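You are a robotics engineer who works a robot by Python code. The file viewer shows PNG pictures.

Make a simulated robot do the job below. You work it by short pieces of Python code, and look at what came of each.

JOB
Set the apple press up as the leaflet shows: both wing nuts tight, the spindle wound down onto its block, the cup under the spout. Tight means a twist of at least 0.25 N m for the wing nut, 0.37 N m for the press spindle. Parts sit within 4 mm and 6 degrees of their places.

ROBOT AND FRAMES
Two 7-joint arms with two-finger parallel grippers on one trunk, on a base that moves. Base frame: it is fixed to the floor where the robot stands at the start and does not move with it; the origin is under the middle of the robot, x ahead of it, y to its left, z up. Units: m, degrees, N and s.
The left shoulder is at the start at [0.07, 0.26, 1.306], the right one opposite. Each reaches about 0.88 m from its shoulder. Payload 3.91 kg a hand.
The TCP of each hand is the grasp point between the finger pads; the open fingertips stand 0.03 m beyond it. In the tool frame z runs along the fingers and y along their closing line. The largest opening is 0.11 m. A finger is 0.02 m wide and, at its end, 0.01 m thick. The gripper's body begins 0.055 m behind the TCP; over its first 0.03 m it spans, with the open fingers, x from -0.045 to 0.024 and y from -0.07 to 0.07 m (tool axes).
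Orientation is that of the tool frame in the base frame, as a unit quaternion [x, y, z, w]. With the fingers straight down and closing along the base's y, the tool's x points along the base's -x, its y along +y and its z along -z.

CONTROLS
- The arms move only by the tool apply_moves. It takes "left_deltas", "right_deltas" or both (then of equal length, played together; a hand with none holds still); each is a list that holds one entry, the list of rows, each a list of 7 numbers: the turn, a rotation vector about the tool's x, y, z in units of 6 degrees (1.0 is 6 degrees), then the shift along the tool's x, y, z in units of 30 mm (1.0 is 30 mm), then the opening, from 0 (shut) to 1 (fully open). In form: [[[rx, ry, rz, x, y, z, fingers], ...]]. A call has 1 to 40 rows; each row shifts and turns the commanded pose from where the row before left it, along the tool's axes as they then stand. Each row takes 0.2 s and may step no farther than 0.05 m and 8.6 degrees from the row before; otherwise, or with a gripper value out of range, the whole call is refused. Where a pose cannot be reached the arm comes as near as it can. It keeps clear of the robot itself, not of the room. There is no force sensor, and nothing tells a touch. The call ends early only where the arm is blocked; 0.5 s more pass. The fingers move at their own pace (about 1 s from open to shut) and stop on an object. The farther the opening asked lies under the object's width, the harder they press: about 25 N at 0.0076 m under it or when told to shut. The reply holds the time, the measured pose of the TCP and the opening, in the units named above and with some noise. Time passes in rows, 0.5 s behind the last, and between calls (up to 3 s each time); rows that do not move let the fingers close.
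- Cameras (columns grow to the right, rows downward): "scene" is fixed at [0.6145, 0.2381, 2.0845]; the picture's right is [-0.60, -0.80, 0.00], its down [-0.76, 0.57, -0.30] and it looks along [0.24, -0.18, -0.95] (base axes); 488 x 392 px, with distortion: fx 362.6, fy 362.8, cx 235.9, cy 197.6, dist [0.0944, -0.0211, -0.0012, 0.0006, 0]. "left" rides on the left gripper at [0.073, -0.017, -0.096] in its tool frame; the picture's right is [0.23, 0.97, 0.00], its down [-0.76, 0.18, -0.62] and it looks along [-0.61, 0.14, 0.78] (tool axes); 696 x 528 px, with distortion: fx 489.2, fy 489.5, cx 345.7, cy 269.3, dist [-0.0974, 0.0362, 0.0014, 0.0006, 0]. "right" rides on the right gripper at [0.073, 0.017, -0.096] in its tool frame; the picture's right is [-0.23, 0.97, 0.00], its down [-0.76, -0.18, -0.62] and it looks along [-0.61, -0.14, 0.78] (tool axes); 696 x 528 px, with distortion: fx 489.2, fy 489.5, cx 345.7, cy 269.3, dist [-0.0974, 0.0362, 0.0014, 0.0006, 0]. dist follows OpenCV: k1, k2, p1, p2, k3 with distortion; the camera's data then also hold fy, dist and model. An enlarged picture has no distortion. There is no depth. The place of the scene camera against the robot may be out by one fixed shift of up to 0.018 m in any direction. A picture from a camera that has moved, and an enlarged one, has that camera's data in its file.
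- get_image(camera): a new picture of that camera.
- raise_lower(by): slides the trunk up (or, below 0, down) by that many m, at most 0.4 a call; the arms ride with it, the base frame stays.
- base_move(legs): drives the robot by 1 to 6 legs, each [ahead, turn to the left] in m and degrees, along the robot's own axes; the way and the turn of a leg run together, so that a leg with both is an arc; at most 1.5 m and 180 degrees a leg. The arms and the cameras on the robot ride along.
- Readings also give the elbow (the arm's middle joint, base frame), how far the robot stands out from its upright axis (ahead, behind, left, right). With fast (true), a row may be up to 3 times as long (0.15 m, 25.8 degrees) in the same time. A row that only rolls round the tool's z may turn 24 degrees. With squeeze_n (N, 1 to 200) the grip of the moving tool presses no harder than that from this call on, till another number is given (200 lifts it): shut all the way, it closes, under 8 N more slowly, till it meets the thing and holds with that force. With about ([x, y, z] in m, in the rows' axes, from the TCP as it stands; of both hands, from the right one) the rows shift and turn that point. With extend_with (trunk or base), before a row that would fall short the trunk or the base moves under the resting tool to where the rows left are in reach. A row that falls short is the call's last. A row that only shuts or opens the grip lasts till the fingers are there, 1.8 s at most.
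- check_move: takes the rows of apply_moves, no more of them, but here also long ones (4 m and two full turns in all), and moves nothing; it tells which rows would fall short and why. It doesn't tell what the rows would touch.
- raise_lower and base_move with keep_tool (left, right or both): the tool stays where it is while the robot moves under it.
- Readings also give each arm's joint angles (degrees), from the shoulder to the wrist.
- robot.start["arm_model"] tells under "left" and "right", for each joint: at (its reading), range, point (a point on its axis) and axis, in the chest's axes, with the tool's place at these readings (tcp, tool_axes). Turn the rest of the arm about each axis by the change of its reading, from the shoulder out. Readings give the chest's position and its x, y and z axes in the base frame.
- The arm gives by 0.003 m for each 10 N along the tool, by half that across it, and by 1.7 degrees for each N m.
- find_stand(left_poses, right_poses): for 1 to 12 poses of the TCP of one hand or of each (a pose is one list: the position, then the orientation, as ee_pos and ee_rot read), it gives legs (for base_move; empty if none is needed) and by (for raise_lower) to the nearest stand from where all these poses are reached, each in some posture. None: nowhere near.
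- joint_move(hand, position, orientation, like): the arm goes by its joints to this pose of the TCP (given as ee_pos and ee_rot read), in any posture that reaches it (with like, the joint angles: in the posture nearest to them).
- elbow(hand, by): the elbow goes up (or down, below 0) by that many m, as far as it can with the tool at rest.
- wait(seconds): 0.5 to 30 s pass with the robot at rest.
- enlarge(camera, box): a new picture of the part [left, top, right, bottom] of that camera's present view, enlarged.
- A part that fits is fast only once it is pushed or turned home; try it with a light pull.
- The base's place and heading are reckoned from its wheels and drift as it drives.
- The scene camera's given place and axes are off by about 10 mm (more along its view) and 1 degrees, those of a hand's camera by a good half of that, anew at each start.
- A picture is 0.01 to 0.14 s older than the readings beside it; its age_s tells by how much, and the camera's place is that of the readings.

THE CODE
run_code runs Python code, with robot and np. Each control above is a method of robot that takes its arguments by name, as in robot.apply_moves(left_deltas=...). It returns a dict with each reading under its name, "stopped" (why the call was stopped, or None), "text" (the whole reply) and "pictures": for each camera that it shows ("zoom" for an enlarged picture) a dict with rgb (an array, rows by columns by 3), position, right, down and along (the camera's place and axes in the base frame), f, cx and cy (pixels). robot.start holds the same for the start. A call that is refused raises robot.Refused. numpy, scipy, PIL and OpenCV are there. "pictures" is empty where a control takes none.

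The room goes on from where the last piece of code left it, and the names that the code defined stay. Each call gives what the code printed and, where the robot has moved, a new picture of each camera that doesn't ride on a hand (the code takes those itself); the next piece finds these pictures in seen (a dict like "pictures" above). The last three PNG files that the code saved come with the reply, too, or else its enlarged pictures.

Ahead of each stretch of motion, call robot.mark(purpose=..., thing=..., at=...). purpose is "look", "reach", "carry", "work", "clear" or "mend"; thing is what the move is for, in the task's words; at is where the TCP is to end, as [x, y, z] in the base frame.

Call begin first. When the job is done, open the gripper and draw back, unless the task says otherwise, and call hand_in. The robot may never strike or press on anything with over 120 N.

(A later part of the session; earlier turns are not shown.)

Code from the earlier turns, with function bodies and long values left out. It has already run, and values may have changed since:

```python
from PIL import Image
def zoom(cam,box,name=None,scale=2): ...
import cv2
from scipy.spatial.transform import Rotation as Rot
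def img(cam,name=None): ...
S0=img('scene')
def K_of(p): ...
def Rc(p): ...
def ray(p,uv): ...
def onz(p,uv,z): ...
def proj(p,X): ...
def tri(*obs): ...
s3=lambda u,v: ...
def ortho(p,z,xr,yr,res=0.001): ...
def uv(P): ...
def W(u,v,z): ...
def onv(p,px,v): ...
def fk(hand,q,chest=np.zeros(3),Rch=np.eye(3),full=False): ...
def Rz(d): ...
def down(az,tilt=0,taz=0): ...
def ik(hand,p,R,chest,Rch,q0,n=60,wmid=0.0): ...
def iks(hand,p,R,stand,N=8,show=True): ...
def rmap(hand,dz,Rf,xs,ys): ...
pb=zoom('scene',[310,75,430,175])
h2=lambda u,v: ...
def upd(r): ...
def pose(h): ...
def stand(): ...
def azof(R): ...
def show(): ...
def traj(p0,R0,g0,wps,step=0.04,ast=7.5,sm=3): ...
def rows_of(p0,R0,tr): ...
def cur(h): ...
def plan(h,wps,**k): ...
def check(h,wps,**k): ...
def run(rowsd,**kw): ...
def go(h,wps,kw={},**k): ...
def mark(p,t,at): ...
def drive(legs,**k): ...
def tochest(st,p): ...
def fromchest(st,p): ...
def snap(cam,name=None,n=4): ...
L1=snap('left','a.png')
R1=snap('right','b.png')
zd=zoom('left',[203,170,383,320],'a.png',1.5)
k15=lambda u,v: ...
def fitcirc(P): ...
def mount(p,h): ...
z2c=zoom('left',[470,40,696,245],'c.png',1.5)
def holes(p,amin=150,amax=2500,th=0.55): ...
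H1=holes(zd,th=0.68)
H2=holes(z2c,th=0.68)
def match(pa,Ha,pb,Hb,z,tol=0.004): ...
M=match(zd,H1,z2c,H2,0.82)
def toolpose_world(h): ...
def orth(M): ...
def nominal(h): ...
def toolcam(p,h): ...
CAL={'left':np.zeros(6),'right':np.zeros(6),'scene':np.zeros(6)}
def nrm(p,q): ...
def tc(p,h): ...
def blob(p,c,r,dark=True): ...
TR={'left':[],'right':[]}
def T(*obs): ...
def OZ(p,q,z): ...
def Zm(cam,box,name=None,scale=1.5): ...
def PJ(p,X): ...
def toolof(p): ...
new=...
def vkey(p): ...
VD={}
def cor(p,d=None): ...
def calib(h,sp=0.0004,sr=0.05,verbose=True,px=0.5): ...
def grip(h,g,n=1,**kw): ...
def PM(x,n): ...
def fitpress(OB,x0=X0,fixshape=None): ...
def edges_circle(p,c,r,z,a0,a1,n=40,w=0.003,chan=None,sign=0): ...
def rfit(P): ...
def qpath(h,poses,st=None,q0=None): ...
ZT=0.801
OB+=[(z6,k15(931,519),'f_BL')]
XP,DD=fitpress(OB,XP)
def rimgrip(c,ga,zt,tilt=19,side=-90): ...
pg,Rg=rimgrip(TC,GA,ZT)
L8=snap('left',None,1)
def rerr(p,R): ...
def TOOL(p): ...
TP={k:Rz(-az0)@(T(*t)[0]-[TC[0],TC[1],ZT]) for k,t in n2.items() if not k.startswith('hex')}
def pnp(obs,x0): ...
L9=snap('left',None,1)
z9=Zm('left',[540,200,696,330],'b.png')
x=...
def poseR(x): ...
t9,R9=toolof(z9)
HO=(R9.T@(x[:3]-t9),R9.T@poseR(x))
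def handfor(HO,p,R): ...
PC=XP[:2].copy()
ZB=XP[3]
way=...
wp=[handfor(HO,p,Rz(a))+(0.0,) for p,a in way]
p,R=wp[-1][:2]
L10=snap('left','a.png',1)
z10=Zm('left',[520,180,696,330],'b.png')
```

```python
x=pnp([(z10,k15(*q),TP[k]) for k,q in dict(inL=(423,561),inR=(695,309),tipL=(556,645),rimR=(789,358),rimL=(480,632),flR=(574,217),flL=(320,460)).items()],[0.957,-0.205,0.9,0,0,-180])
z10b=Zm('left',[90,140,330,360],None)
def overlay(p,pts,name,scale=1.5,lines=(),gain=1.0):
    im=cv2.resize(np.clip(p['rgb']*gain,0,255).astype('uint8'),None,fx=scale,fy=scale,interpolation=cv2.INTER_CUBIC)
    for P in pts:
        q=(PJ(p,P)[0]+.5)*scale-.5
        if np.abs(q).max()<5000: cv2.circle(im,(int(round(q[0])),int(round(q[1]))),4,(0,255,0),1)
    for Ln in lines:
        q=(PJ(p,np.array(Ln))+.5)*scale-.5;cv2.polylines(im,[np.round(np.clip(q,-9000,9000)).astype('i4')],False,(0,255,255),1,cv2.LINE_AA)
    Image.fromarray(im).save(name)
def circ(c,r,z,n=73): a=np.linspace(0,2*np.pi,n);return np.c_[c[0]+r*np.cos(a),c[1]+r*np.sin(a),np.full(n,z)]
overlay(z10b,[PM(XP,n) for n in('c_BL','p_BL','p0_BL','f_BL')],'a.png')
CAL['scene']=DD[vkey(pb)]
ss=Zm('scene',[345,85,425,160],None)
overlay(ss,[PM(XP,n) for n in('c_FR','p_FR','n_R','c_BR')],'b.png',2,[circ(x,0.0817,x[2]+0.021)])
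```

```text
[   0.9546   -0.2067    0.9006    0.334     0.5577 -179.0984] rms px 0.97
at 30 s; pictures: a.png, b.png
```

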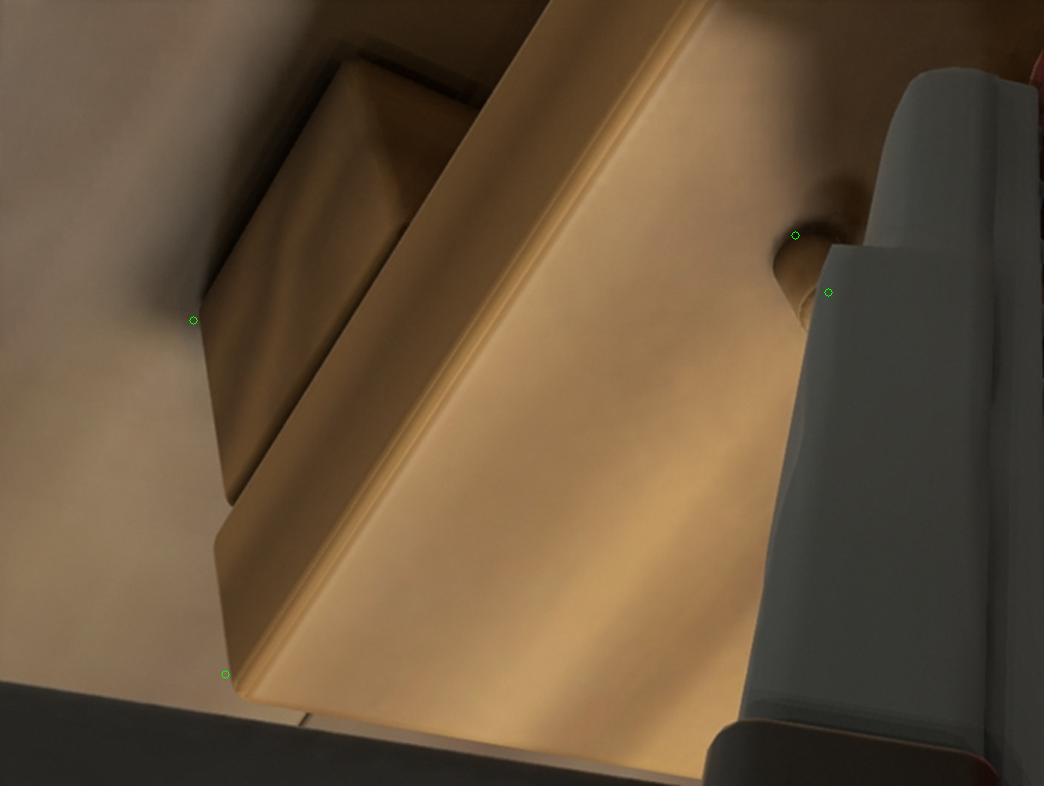

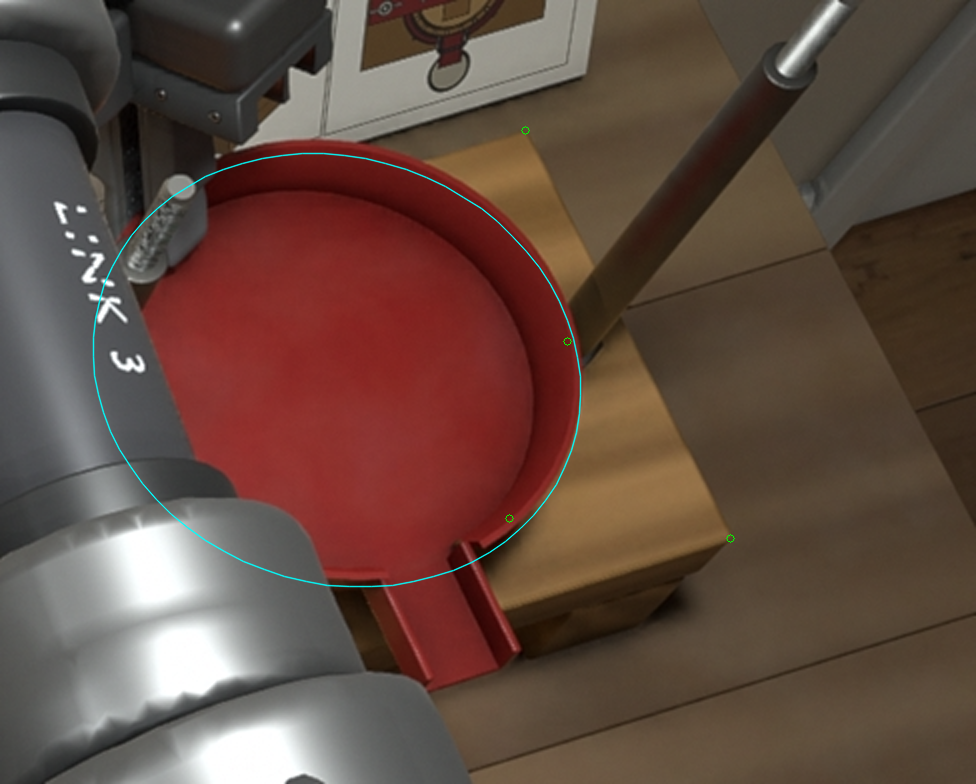

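```python
p0,R0_=cur('left')
go('left',[(p0+[0,0.002,-0.015],None,0.0,0.012),(p0+[0,0.002,-0.033],None,0.0,0.007)])
L11=snap('left','a.png',1);z11=Zm('left',[520,180,696,330],None);z11b=Zm('left',[90,100,330,320],'c.png')
ss=Zm('scene',[345,85,425,160],None)
overlay(ss,[PM(XP,n) for n in('c_FR','p_FR','n_R','c_BR')],'b.png',2,[circ(XP,0.0817,ZB+0.021)]);print(rerr(L11,R0_),rerr(L10,R0_))
Image.fromarray(np.hstack([L10['rgb'],L11['rgb']])).save('a.png')
```

```text
err mm [ 0.7  0.9 -0.6] deg [0.01 0.34 0.06] open 0.006
[ 0.0385  0.3005 -0.0583] [-0.0902 -0.3132  0.2189]
at 32 s; pictures: scene, c.png, b.png, a.png
```

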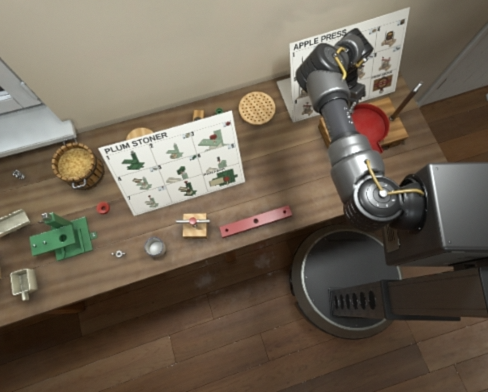

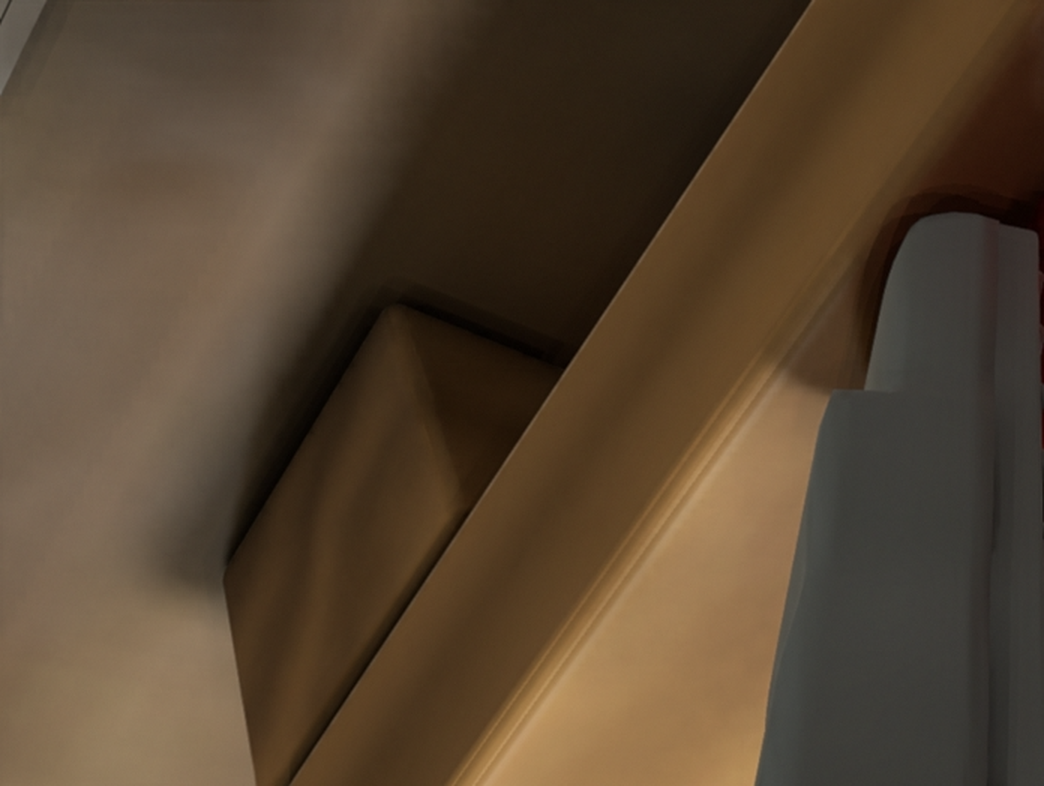

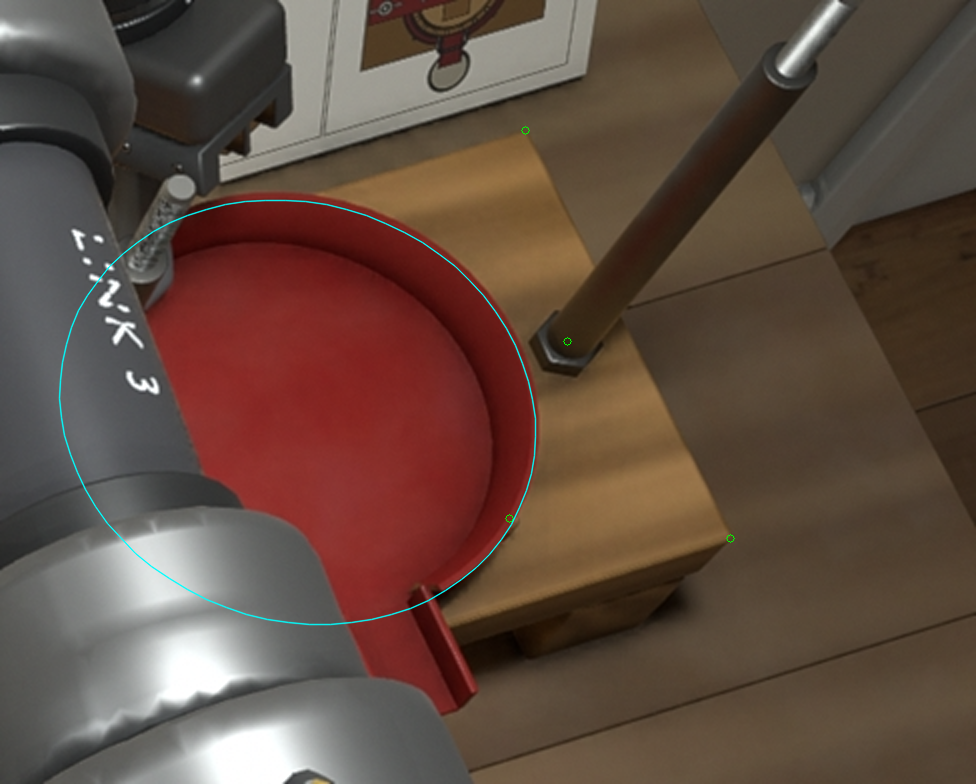

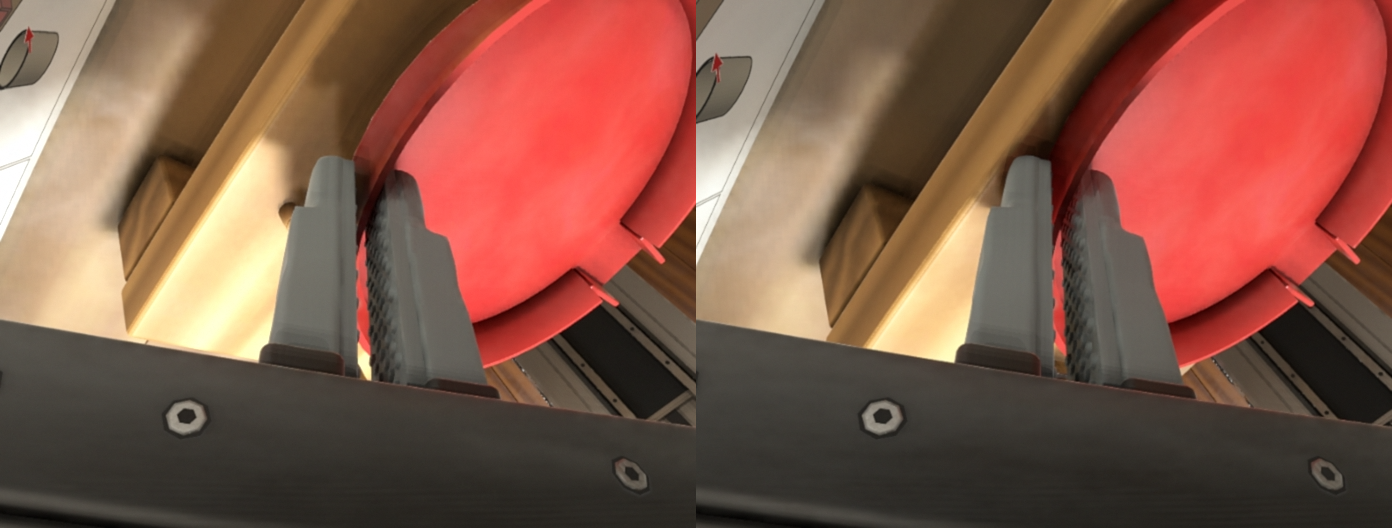

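```python
p0,R0_=cur('left')
go('left',[(p0+[0,0,-0.002],None,0.0,0.007)],sm=1)
mark('clear','tray',(1.05,-0.15,1.07))
grip('left',0.11)
p0,R0_=cur('left')
wp=[(p0-0.02*R0_[:,2],None,0.2,0.012),((1.045,-0.163,0.96),None,0.55),((1.05,-0.16,1.07),down(-25,5,205),0.7)]
go('left',wp);show()
L12=snap('left','a.png',1)
ss=Zm('scene',[345,85,425,160],None)
overlay(ss,[PM(XP,n) for n in('c_FR','p_FR','n_R','c_BR')],'b.png',2,[circ(XP,0.0817,ZB+0.021)])
```

```text
err mm [0.8 0.9 1.4] deg [0.05 0.44 0.04] open 0.006
opening 0.0111
err mm [ 0.2 -0.8 -0.9] deg [ 0.18  0.27 -0.16] open 0.0772
left [ 1.0502 -0.1608  1.0691] az -25.27 z [-0.0838 -0.0335 -0.9959] open 0.0772 [105.6, 18.3, -113.9, 87.2, -70.2, 20.6, -29.0] elbow [0.98 0.06 1.39]
right [ 0.801  -0.4567  1.1904] az 162.58 z [ 0.004   0.0001 -1.    ] open 0.1099 [126.1, 30.8, -106.6, 128.7, -72.5, 25.5, -172.5] elbow [ 0.67 -0.66  1.5 ]
stand [  0.4666  -0.1471 -17.25     1.3067] t 35.3 stopped None
at 35 s; pictures: scene, a.png, b.png
```

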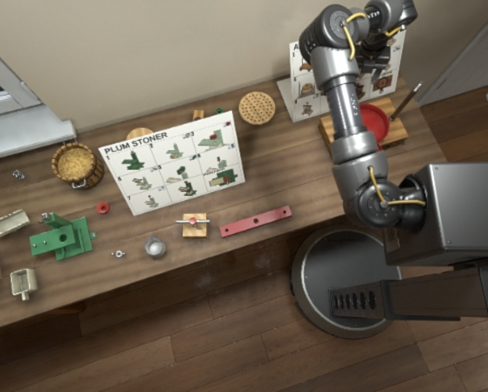

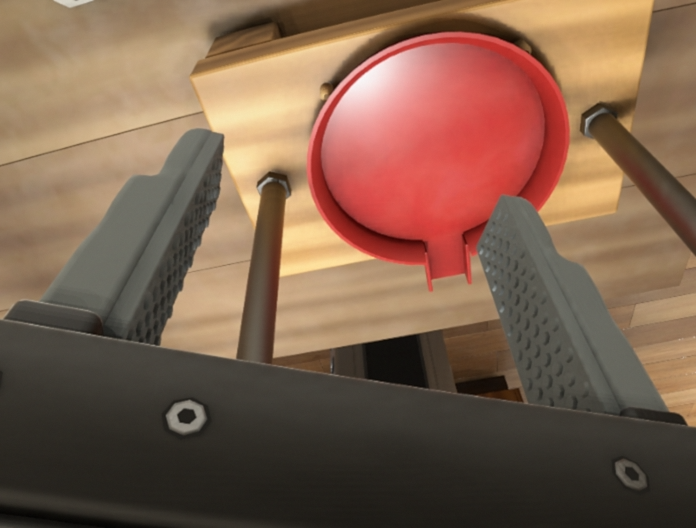

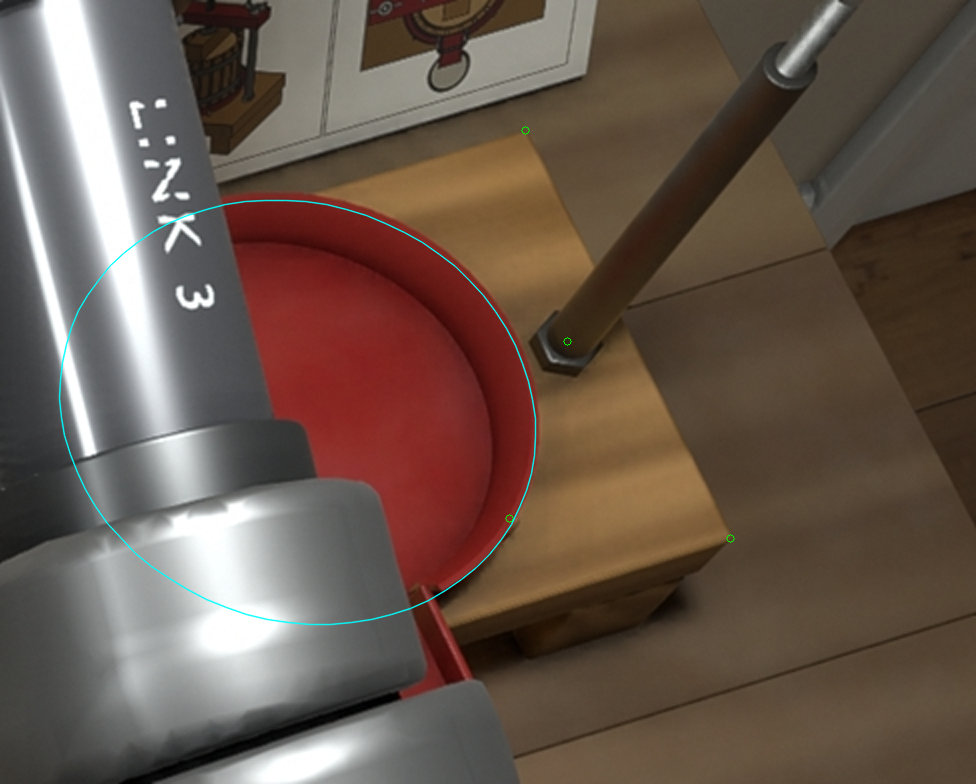

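```python
z12=Zm('left',[240,20,420,220],None);z12b=Zm('left',[470,20,660,230],None);z12c=Zm('left',[370,190,510,310],None)
pts=[PM(XP,n) for n in('c_FR','c_FL','c_BR','c_BL','p_BL','p_BR','n_R','n_L')]
for p,n in((z12,'a.png'),(z12b,'b.png'),(z12c,'c.png')): overlay(p,pts,n,1.5,[circ(XP,0.0817,ZB+0.021)])
```

```text
at 35 s; pictures: a.png, b.png, c.png
```

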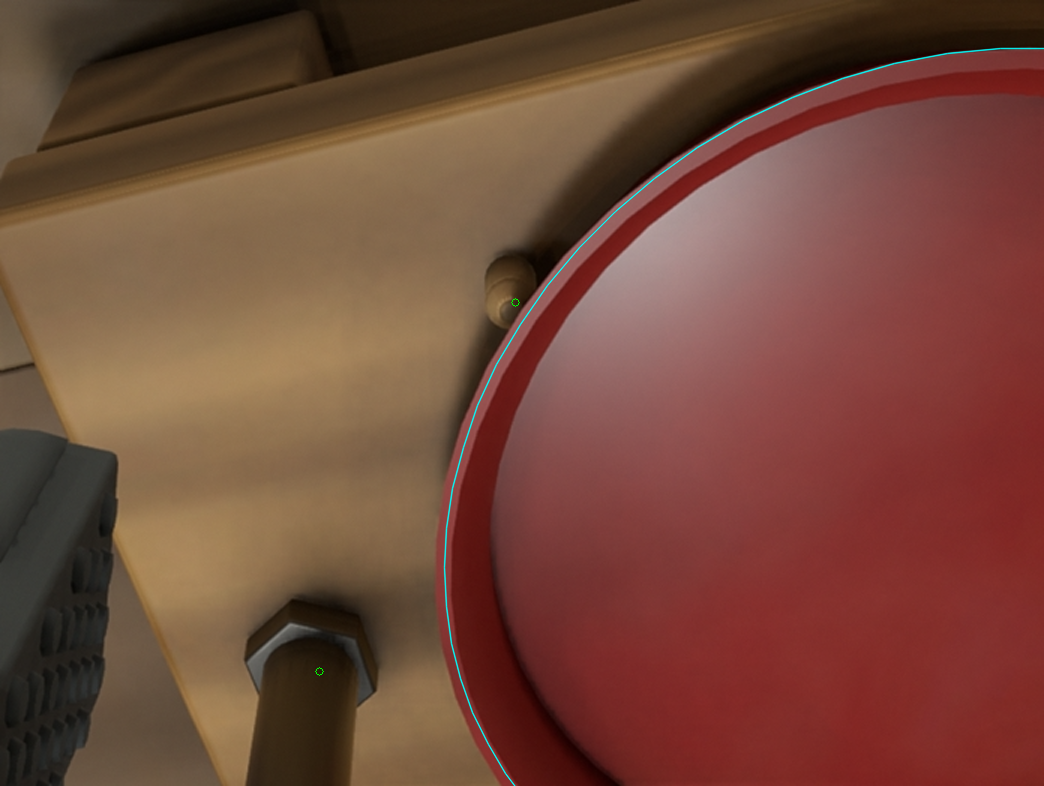

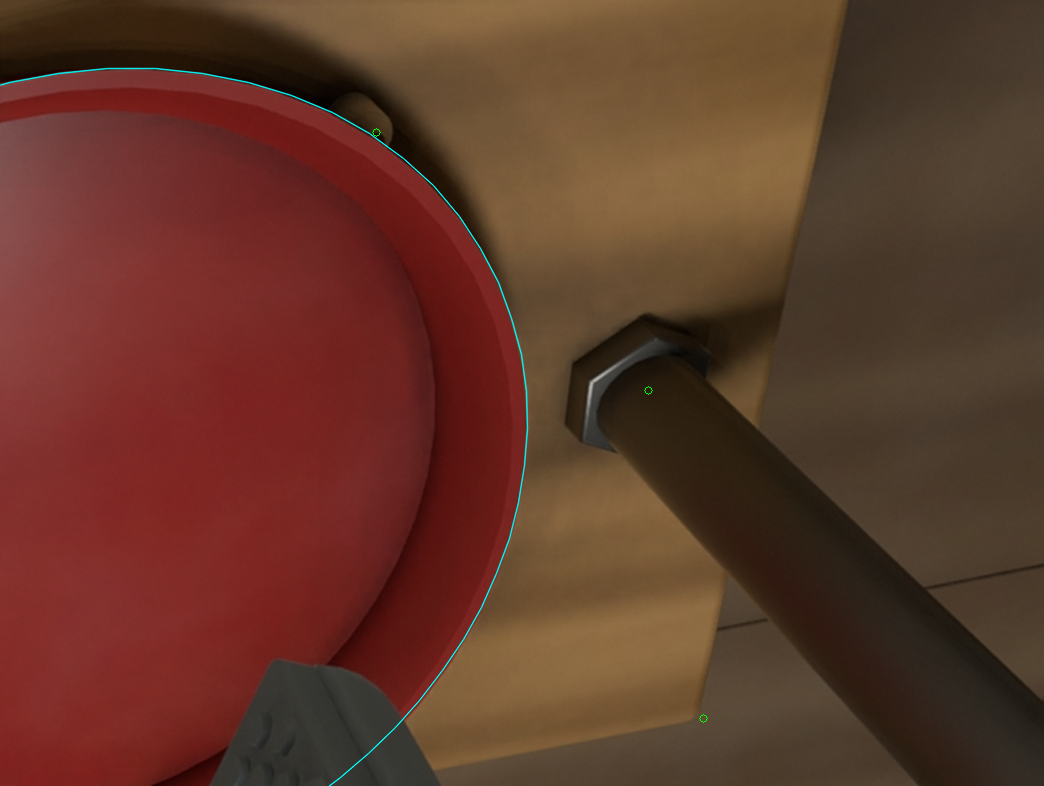

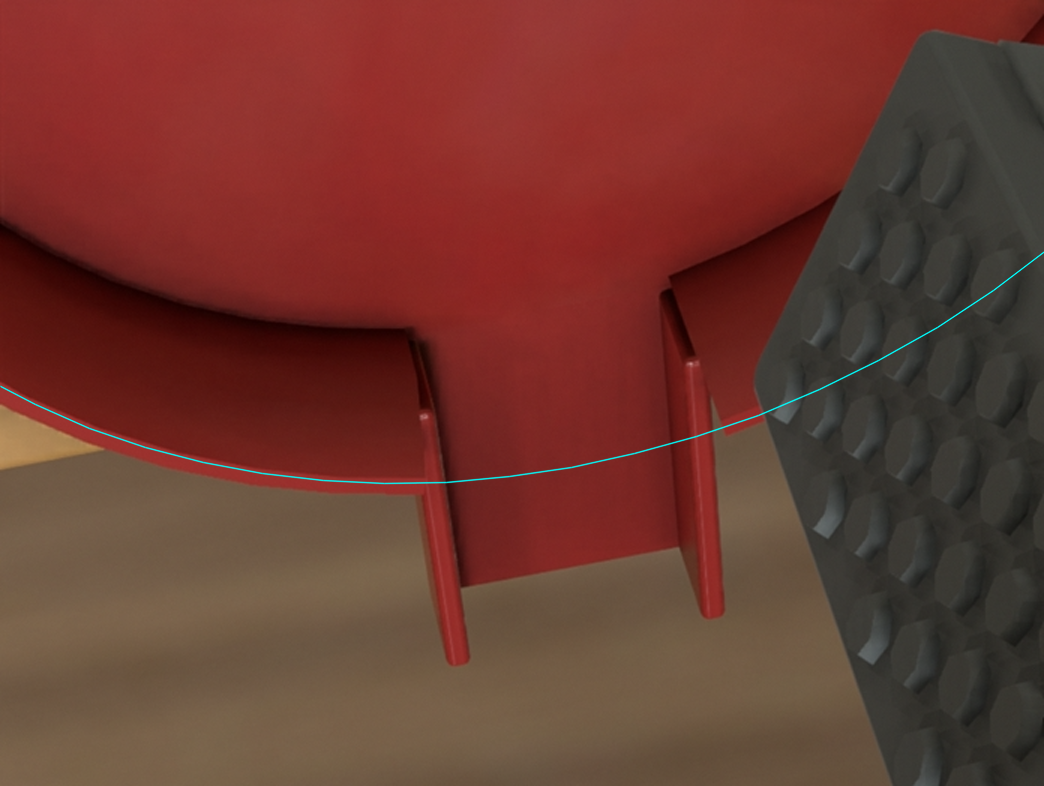

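```python
OB+=[(z12,k15(312,675),'n_L'),(z12b,k15(649.5,398),'n_R'),(z12,k15(512,312),'p_BL'),(z12b,k15(700,718),'c_FR'),(L12,(192,75),'c_BL'),(L12,(281,277),'c_FL'),(z10b,k15(238,694),'c_BL'),(z10b,k15(199,320),'f_BL')]
CAL['scene']=np.zeros(6)
XP,DD=fitpress(OB,XP);CAL['scene']=DD[vkey(pb)]
for k,d in DD.items():
    if k!=vkey(pb): VD[k]=VD.get(k,0)+d
PC=XP[:2].copy();PY=XP[2];ZB=XP[3]
a=OZ(z12c,k15(458,660),ZB+0.0143);b=OZ(z12c,k15(713,612),ZB+0.0143);m=(a+b)/2
E=edges_circle(L12,PC,0.082,ZB+0.021,-160,120,160,0.003,chan=[1,-1,0],sign=-1);c,r,s_,n=rfit([OZ(L12,q,ZB+0.021) for q in E]);print('tray',c,r,s_,n,'spout az',np.degrees(np.arctan2(*(m[:2]-c)[::-1])))
zp=T(*TR['left'][3])[0][2];print('plate top',zp,fitcirc([OZ(zd,k15(*q),zp) for q in [(120,420),(520,104),(928,445),(555,753),(250,663),(820,665),(760,177),(250,178)]]))
print('batten holes',[OZ(zd,k15(*q),zp)[:2] for q in[(614,200),(636,287),(645,386),(679,453),(405,372),(370,435)]])
print('bench edge',OZ(L12,(275,358),ZT),OZ(L12,(490,322),ZT),'back',OZ(L1,(300,330),ZT),OZ(L1,(500,353),ZT))
print('bar end',OZ(L9,(142,331),ZT),OZ(S0,s3(866,617),0.82),OZ(S0,s3(876,646),0.82))
for P,R in [((1.225,0.133,0.93),down(0,25,0)),((1.245,0.133,0.835),down(0,28,0)),((1.05,0.06,0.835),down(0,15,0)),((0.9,0.04,0.835),down(0,10,0)),((0.76,0.04,0.835),down(0,10,0)),((0.76,0.04,0.88),down(0,20,0))]: qpath('left',[(P,R)])
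```

```text
press [ 0.9565 -0.2042  0.8499  0.8694  0.0576  0.108   0.1327  0.0848  0.0108  0.0075  0.2189  0.1781  0.0013] 
sd [0.0007 0.0008 0.1433 0.0006] rms 0.89 max 4.78
right [ 1.1 -0.5 -2.3] [-0.24  0.05 -0.45]
scene [12.6 17.5 -8.8] [-0.71 -0.76 -0.78]
left [-0.1  0.3 -0.2] [ 0.03 -0.04 -0.04]
left [-0.1  0.1  0. ] [-0.01 -0.01 -0.02]
left [-0.2  0.1  0.2] [-0.02 -0.05  0.01]
left [-0.6 -0.5  0.4] [-0.03  0.01  0.03]
left [ 0.1 -0.2 -0.2] [-0.08 -0.03 -0.01]
tray [ 0.957  -0.2039] 0.08203603354827313 0.0006820595876339829 130 spout az -179.25425688349867
plate top 0.815927657275168 (array([1.1824, 0.129 ]), np.float64(0.07147736956094032), np.float64(0.0007785360929895517))
batten holes [array([1.1264, 0.1394]), array([1.1427, 0.1448]), array([1.1627, 0.1485]), array([1.1762, 0.156 ]), array([1.1661, 0.1072]), array([1.1806, 0.1018])]
bench edge [ 0.688  -0.0067  0.801 ] [ 0.688  -0.2571  0.801 ] back [1.2899 0.1441 0.801 ] [1.292 0.371 0.801]
bar end [0.7702 0.1452 0.801 ] [0.7677 0.1449 0.82  ] [0.7302 0.1455 0.82  ]
[1.225 0.133 0.93 ] e 0.0000 [  81.   51. -104.   73.  -49.  -15.  -52.] elb [0.94 0.26 1.26] j5 [1.12 0.15 1.18]
[1.245 0.133 0.835] e 0.0000 [  69.   43. -104.   56.  -34.  -13.  -59.] elb [0.94 0.22 1.19] j5 [1.13 0.15 1.07]
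[1.05  0.06  0.835] e 0.0000 [  70.   49. -106.   98.  -53.  -30.  -29.] elb [0.93 0.26 1.21] j5 [1.02 0.08 1.09]
[0.9   0.04  0.835] e 0.0000 [  68.   47. -111.  122.  -63.  -43.   -3.] elb [0.93 0.25 1.19] j5 [0.91 0.04 1.09]
[0.76  0.04  0.835] e 0.0000 [  69.   17. -144.  139.  -76.  -64.   58.] elb [0.96 0.07 1.15] j5 [ 0.76 -0.02  1.06]
[0.76 0.04 0.88] e 0.0491 [  73.   18. -145.  144.  -80.  -67.   63.] elb [0.97 0.07 1.18] j5 [ 0.77 -0.01  1.09]
at 35 s; pictures: none, as the robot has not moved
```

```python
def horiz(az,pitch=0,side=1):
    """fingers along azimuth az, pitched down; closing line upright; camera to the left (side=1) or right"""
    z=Rz(az)@np.array([np.cos(np.radians(pitch)),0,-np.sin(np.radians(pitch))]);x=Rz(az)@np.array([0,side,0.]);return np.array([x,np.cross(z,x),z]).T
def arc(st,legs):
    u,v,h=st[:3]
    for d,t in legs:
        for i in range(50): h+=t/100;u+=d/50*np.cos(np.radians(h));v+=d/50*np.sin(np.radians(h));h+=t/100
    return (u,v,h,st[3])
S2=arc(stand(),[(-0.26,-9)]);print(S2,fromchest(S2,tochest(stand(),(0.96,0.04,0))))
for side in(1,-1):
    print(side)
    for P,R in [((0.61,0.035,0.815),horiz(0,0,side)),((0.665,0.035,0.815),horiz(0,0,side)),((0.75,-0.15,0.95),horiz(0,0,side)),((0.88,-0.204,0.90),horiz(0,6,side))]:
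        o=iks('left',P,R,S2,N=12)
```

```text
(np.float64(0.22531294061464663), np.float64(-0.05082823288072334), np.float64(-26.249999999999982), 1.3067) [0.7419 0.0568 0.    ]
1
left (0.61, 0.035, 0.815) margin 24 [-28.   1. -31.  92.  60.  24. -78.] elbow [0.26 0.21 0.96] j5 [0.35 0.03 0.85] 6
left (0.665, 0.035, 0.815) margin 25 [-23.   3. -30.  91.  59.  18. -77.] elbow [0.3  0.21 0.95] j5 [0.4  0.03 0.84] 6
left (0.75, -0.15, 0.95) margin 13 [   0.  -10.  -40.   95.   66.    2. -103.] elbow [0.39 0.07 0.94] j5 [ 0.48 -0.15  0.95] 3
left (0.88, -0.204, 0.9) margin 21 [  65.    2. -117.   63.  -51.  -94.   86.] elbow [ 0.7  -0.01  1.13] j5 [ 0.71 -0.2   1.  ] 11
-1
left (0.61, 0.035, 0.815) margin 22 [-28.   1. -33.  92.  62.  23. 103.] elbow [0.26 0.21 0.96] j5 [0.35 0.03 0.85] 3
left (0.665, 0.035, 0.815) margin 24 [-22.   4. -31.  91.  60.  18. 103.] elbow [0.3  0.21 0.95] j5 [0.4  0.03 0.84] 3
left (0.75, -0.15, 0.95) margin 13 [ -0. -10. -39.  95.  65.   3.  76.] elbow [0.39 0.06 0.94] j5 [ 0.48 -0.15  0.95] 2
left (0.88, -0.204, 0.9) margin 21 [  65.    1. -117.   62.  -55.  -94.  -90.] elbow [ 0.7  -0.02  1.13] j5 [ 0.7 -0.2  1. ] 12
at 35 s; pictures: none, as the robot has not moved
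```

```python
def hook(c,az,tilt,gap=0.0,lift=0.0,op=0.07,r=0.0715):
    e=Rz(az)@np.array([1.,0,0]);R=down(az,tilt,az);t=np.radians(tilt)
    # near face of the fingers meets the plate's top edge (15 mm up); lowest finger corner 3 mm over the bench
    axial=np.sqrt(r*r-(op/2)**2)+gap+0.012*np.tan(t)
    corner=np.array([c[0],c[1],ZT+0.003+lift])+e*axial
    return corner+0.01*R[:,0]-0.03*R[:,2],R
DC=np.array([1.1824,0.129])
ph,Rh=hook(DC,15,24,0.008);print(ph,'camera',ph+Rh@[0.073,-0.017,-0.096],'body',[(ph+Rh@[x,y,-0.055]).round(3) for x in(-0.045,0.024) for y in(-.07,.07)])
mark('reach','drain plate',ph)
wp=[((1.10,0.03,1.07),down(-5,12,10),0.64),((1.17,0.13,1.0),down(12,22,15),0.64),(ph+[-0.005,0,0.055],Rh,0.635)]
check('left',wp);go('left',wp);show()
L13=snap('left','a.png',1)
```

```text
[1.2525 0.1478 0.8355] camera [1.2748 0.1714 0.9529] body [array([1.173, 0.199, 0.867]), array([1.209, 0.064, 0.867]), array([1.234, 0.215, 0.895]), array([1.27 , 0.08 , 0.895])]
14 rows: every row is in reach
err mm [ 0.7 -0.3 -2. ] deg [-0.06  0.44 -0.15] open 0.0711
left [1.2482 0.1475 0.8885] az 14.82 z [ 0.3862  0.1033 -0.9166] open 0.0711 [83.6, 40.3, -122.3, 58.7, -42.7, -6.2, -32.9] elbow [0.97 0.2  1.26]
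right [ 0.8015 -0.4564  1.1901] az 162.58 z [ 0.002 -0.002 -1.   ] open 0.1099 [126.0, 30.8, -106.7, 128.8, -72.4, 25.3, -172.4] elbow [ 0.67 -0.66  1.5 ]
stand [  0.4666  -0.1471 -17.15     1.3058] t 38.6 stopped None
at 39 s; pictures: scene, a.png
```

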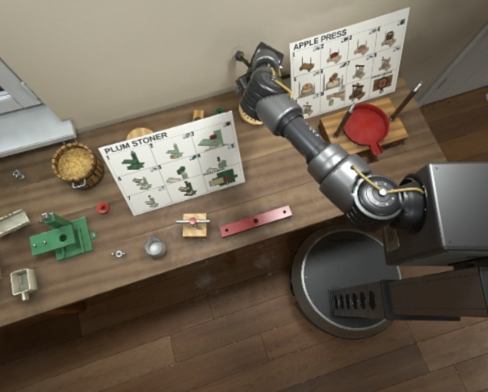

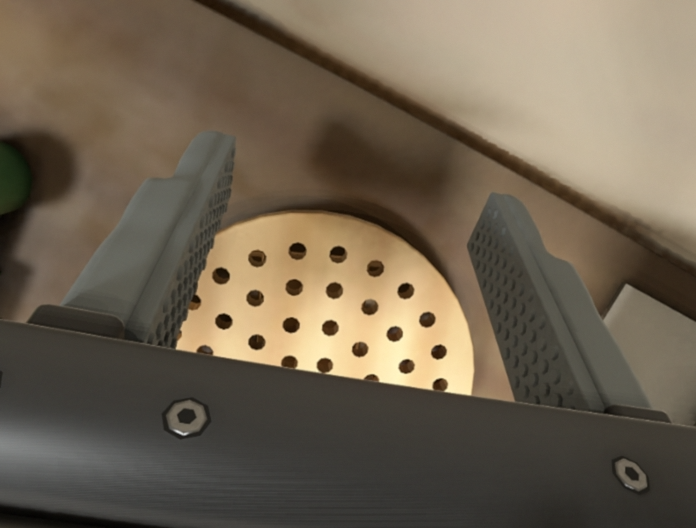

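```python
z13=Zm('left',[180,190,490,420],'a.png')
H3=holes(z13,150,2500,0.62);print(len(H3))
A=np.array([OZ(zd,q,0.816)[:2] for q in H1]);B=np.array([OZ(z13,q,0.816)[:2] for q in H3]);D=np.linalg.norm(A[:,None]-B[None],axis=2)
print((B-A[D.argmin(0)]).mean(0),(B-A[D.argmin(0)]).std(0))
m12=dict(M);M3=[(int(D[:,j].argmin()),j) for j in range(len(B)) if D[:,j].min()<0.006]
new3=[[(zd,H1[i]),(z13,H3[j])]+([(z2c,H2[m12[i]])] if i in m12 else []) for i,j in M3[::2]]
TR['left']+=new3
sL=calib('left',0.0008,0.1)
zp=np.mean([T(*t)[0][2] for t in new3]);print(zp,fitcirc([OZ(zd,k15(*q),zp) for q in [(120,420),(520,104),(928,445),(555,753),(250,663),(820,665),(760,177),(250,178)]]))
for k in('seam/foot','footB'): print(k,T(*new[k]))
print('back edge',OZ(L13,(300,62),ZT),OZ(L13,(560,200),ZT),'skirt',OZ(R1,(285,224),0),OZ(R1,(415,157),0))
```

```text
22
[-0.0052 -0.0019] [0.0002 0.0004]
dt mm [-2.9528  2.282   6.0062] dr deg [ 0.3301 -0.4188 -0.2341] 
sd [0.453  0.5532 1.3486] [0.1701 0.1518 0.0865] rest [ 0.0097  0.0558  0.03    0.0237  0.025  -0.0644] rms 0.35 max 1.60 view dev (np.float64(1.2835409988988404), np.float64(0.09622032277304111))
0.8203506697514915 (array([1.1789, 0.1287]), np.float64(0.07053813086060973), np.float64(0.0007726880622942124))
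seam/foot (array([ 0.9897, -0.0713,  0.801 ]), [0.0002, 0.0005, 0.0006])
footB (array([ 1.0388, -0.072 ,  0.8008]), [0.0002, 0.0004, 0.0002])
back edge [1.291  0.1856 0.801 ] [1.2935 0.0634 0.801 ] skirt [ 1.3576 -1.0046  0.    ] [ 1.36  -0.558  0.   ]
at 39 s; pictures: a.png
```

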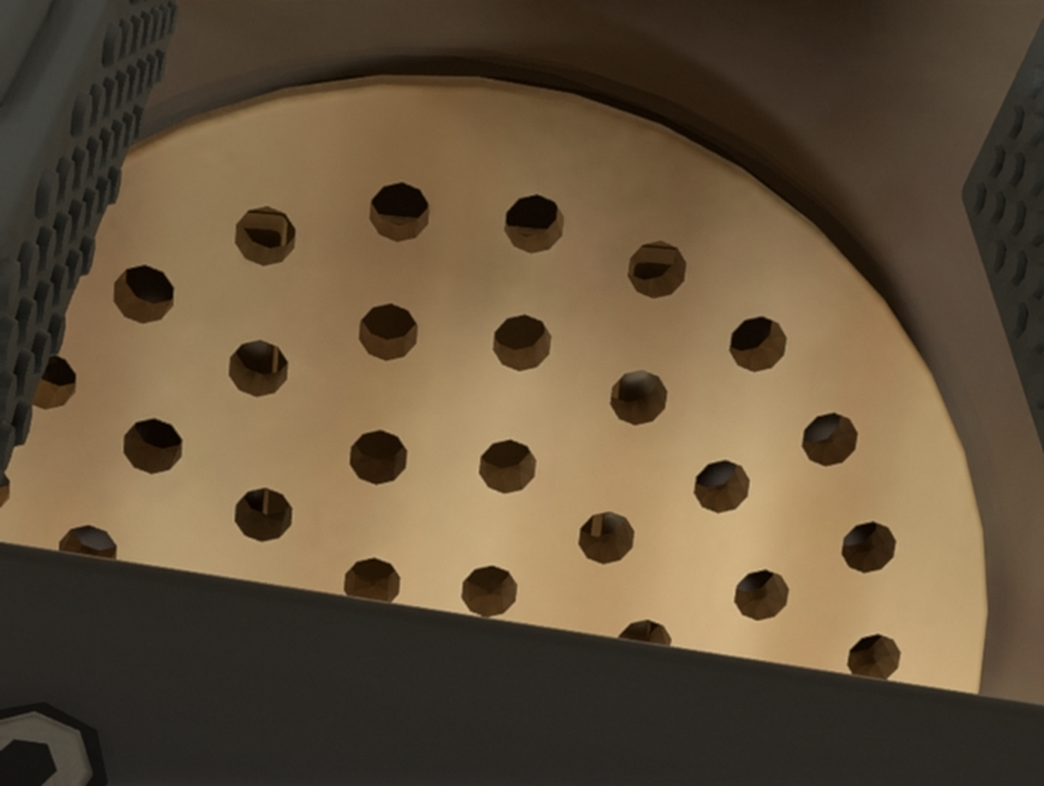

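```python
def hook(c,az,tilt,gap=0.0,lift=0.0,op=0.071,r=0.0705):
    e=Rz(az)@np.array([1.,0,0]);R=down(az,tilt,az);t=np.radians(tilt)
    axial=np.sqrt(r*r-(op/2)**2)+gap+0.0145*np.tan(t)
    corner=np.array([c[0],c[1],ZT+0.005+lift])+e*axial
    return corner+0.01*R[:,0]-0.03*R[:,2],R
DC=np.array([1.179,0.129])
for q in [(265,235),(258,367),(263,514),(657,268),(638,397),(606,537)]: print(Rz(-17)@(OZ(z13,k15(*q),0.8134)-[DC[0],DC[1],0]))
wp1=[hook(DC,15,24,0.007,0.02)+(None,0.02),hook(DC,15,24,0.007)+(None,0.015)]
wp2=[hook((1.17,0.127),15,23)+(None,0.01),hook((1.07,0.108),15,15)+(None,0.025),hook((1.01,0.075),12,12)+(None,0.025),hook((0.96,0.04),9,10)+(None,0.025)]
check('left',wp1+wp2)
go('left',wp1)
mark('work','drain plate',wp2[-1][0])
go('left',wp2);show()
L14=snap('left','a.png',1)
```

```text
[0.0479 0.0261 0.8134]
[0.0317 0.0248 0.8134]
[0.0129 0.0218 0.8134]
[ 0.0511 -0.0203  0.8134]
[ 0.0347 -0.0212  0.8134]
[ 0.0159 -0.0207  0.8134]
16 rows: every row is in reach
err mm [ 0.6 -0.8 -0.9] deg [-0.16  0.4  -0.18] open 0.0711
err mm [ 0.6 -0.6 -0.4] deg [ 0.22  0.39 -0.05] open 0.0711
left [1.0279 0.05   0.8369] az 8.90 z [ 0.1648  0.0308 -0.9859] open 0.0711 [78.6, 44.4, -118.6, 100.1, -53.4, -23.6, -11.0] elbow [0.95 0.23 1.23]
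right [ 0.8012 -0.4564  1.1902] az 162.58 z [ 0.002 -0.002 -1.   ] open 0.1099 [126.0, 30.8, -106.7, 128.8, -72.4, 25.3, -172.4] elbow [ 0.67 -0.66  1.5 ]
stand [  0.4666  -0.1471 -17.25     1.306 ] t 42.9 stopped None
at 43 s; pictures: scene, a.png
```

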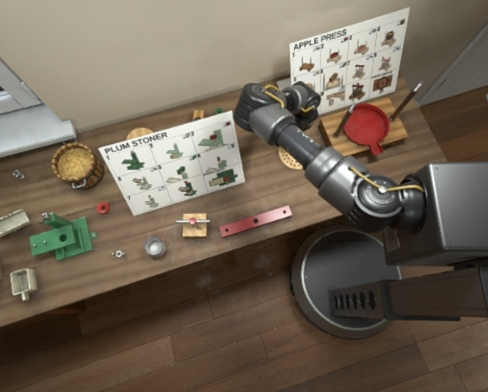

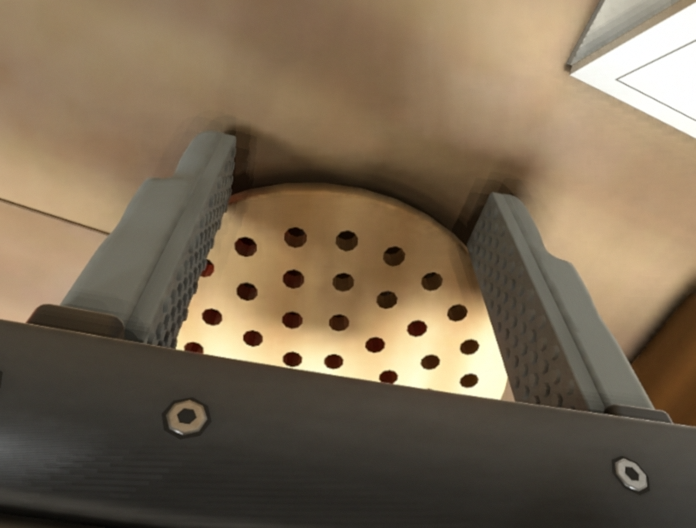

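```python
s0=stand();pc=tochest(s0,(0.96,0.04,0))
for f in(0.33,0.66,1): print(fromchest(arc(s0,[(-0.27*f,-10.5*f)]),pc))
mark('work','drain plate',(0.80,0.04,0.837))
drive([[-0.27,-10.5]])
L15=snap('left','a.png',1)
```

```text
[0.8862 0.0388 0.    ]
[0.8124 0.0421 0.    ]
[0.7367 0.0501 0.    ]
left [0.8088 0.0435 0.8342] az -1.68 z [ 0.1691  0.0017 -0.9856] open 0.0711 [78.6, 44.5, -118.6, 100.0, -53.3, -23.6, -11.1] elbow [0.77 0.24 1.24]
right [ 0.4928 -0.4128  1.1897] az 151.92 z [ 0.  0. -1.] open 0.1099 [126.0, 30.8, -106.7, 128.8, -72.4, 25.3, -172.4] elbow [ 0.33 -0.59  1.5 ]
stand [  0.2219  -0.0451 -27.95     1.3081] t 47.2 stopped None
at 47 s; pictures: scene, a.png
```

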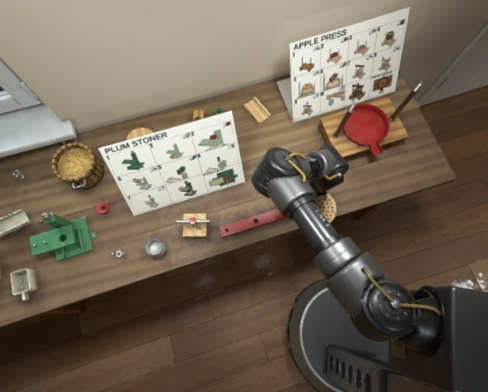

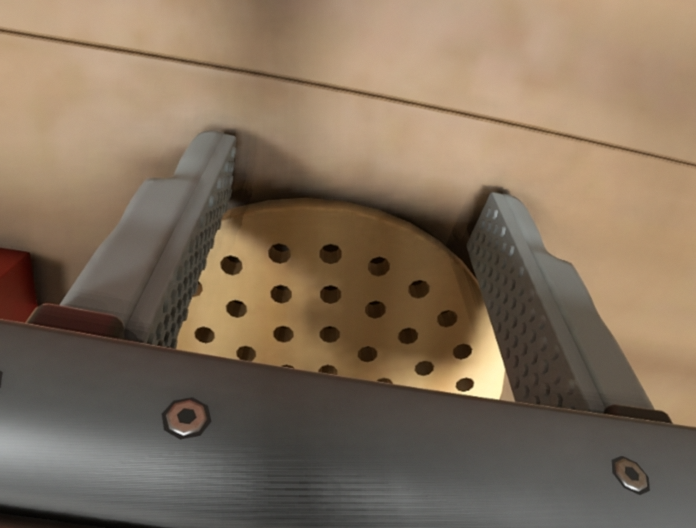

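```python
ss=Zm('scene',[280,170,360,235],'a.png',2);s2=Zm('scene',[225,80,295,136],'b.png',2)
z15=Zm('left',[190,180,510,400],'c.png')
DC=np.array([1.1789,0.1287]);PH=np.array([OZ(zd,q,0.8204)[:2] for q in H1])-DC;PH=PH[np.linalg.norm(PH,axis=1)<0.065];print(len(PH),PH.mean(0))
H15=holes(z15,120,2500,0.7);print(len(H15))
def fitplate(p,H,zs,yaws=np.arange(-60,30,1.5),c0=None):
    best=[]
    for z in zs:
        B=np.array([OZ(p,q,z)[:2] for q in H]);mb=B.mean(0)
        for y in yaws:
            A=PH@Rz(y)[:2,:2].T;j=np.linalg.norm(B-mb,axis=1).argmin()
            for a in A:
                t=B[j]-a
                if c0 is not None and np.linalg.norm(t-c0)>0.03: continue
                D=np.linalg.norm(A[:,None]+t-B[None],axis=2);best.append((np.minimum(D.min(0),0.004).mean(),z,y,t,D.argmin(0),D.min(0)))
    best.sort(key=lambda b:b[0]);b=best[0];print([np.round(x[:3],4) for x in best[:4]])
    return pnp([(p,H[j],np.r_[PH[i],0]) for j,i in enumerate(b[4]) if b[5][j]<0.004],[b[3][0],b[3][1],b[1],0,0,b[2]])
x15=fitplate(z15,H15,[0.808,0.814,0.82],c0=np.array([0.74,0.045]))
print('seam',OZ(L15,(0,30),ZT),OZ(L15,(695,162),ZT),'seam before',OZ(L12,(205,268),ZT),OZ(L12,(660,186),ZT),'bar corner',OZ(L15,(28,251),ZT))
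```

```text
56 [-0.      0.0002]
7
[array([  0.0003,   0.808 , -10.5   ]), array([  0.0004,   0.808 , -12.    ]), array([ 0.0009,  0.808 , -9.    ]), array([  0.001,   0.808, -13.5  ])]
[  0.7375   0.0466   0.8069   0.0063   0.0436 -11.1195] rms px 0.22
seam [0.8392 0.144  0.801 ] [ 0.8414 -0.0543  0.801 ] seam before [0.841  0.0161 0.801 ] [ 0.8367 -0.4144  0.801 ] bar corner [0.7744 0.143  0.801 ]
at 47 s; pictures: a.png, b.png, c.png
```

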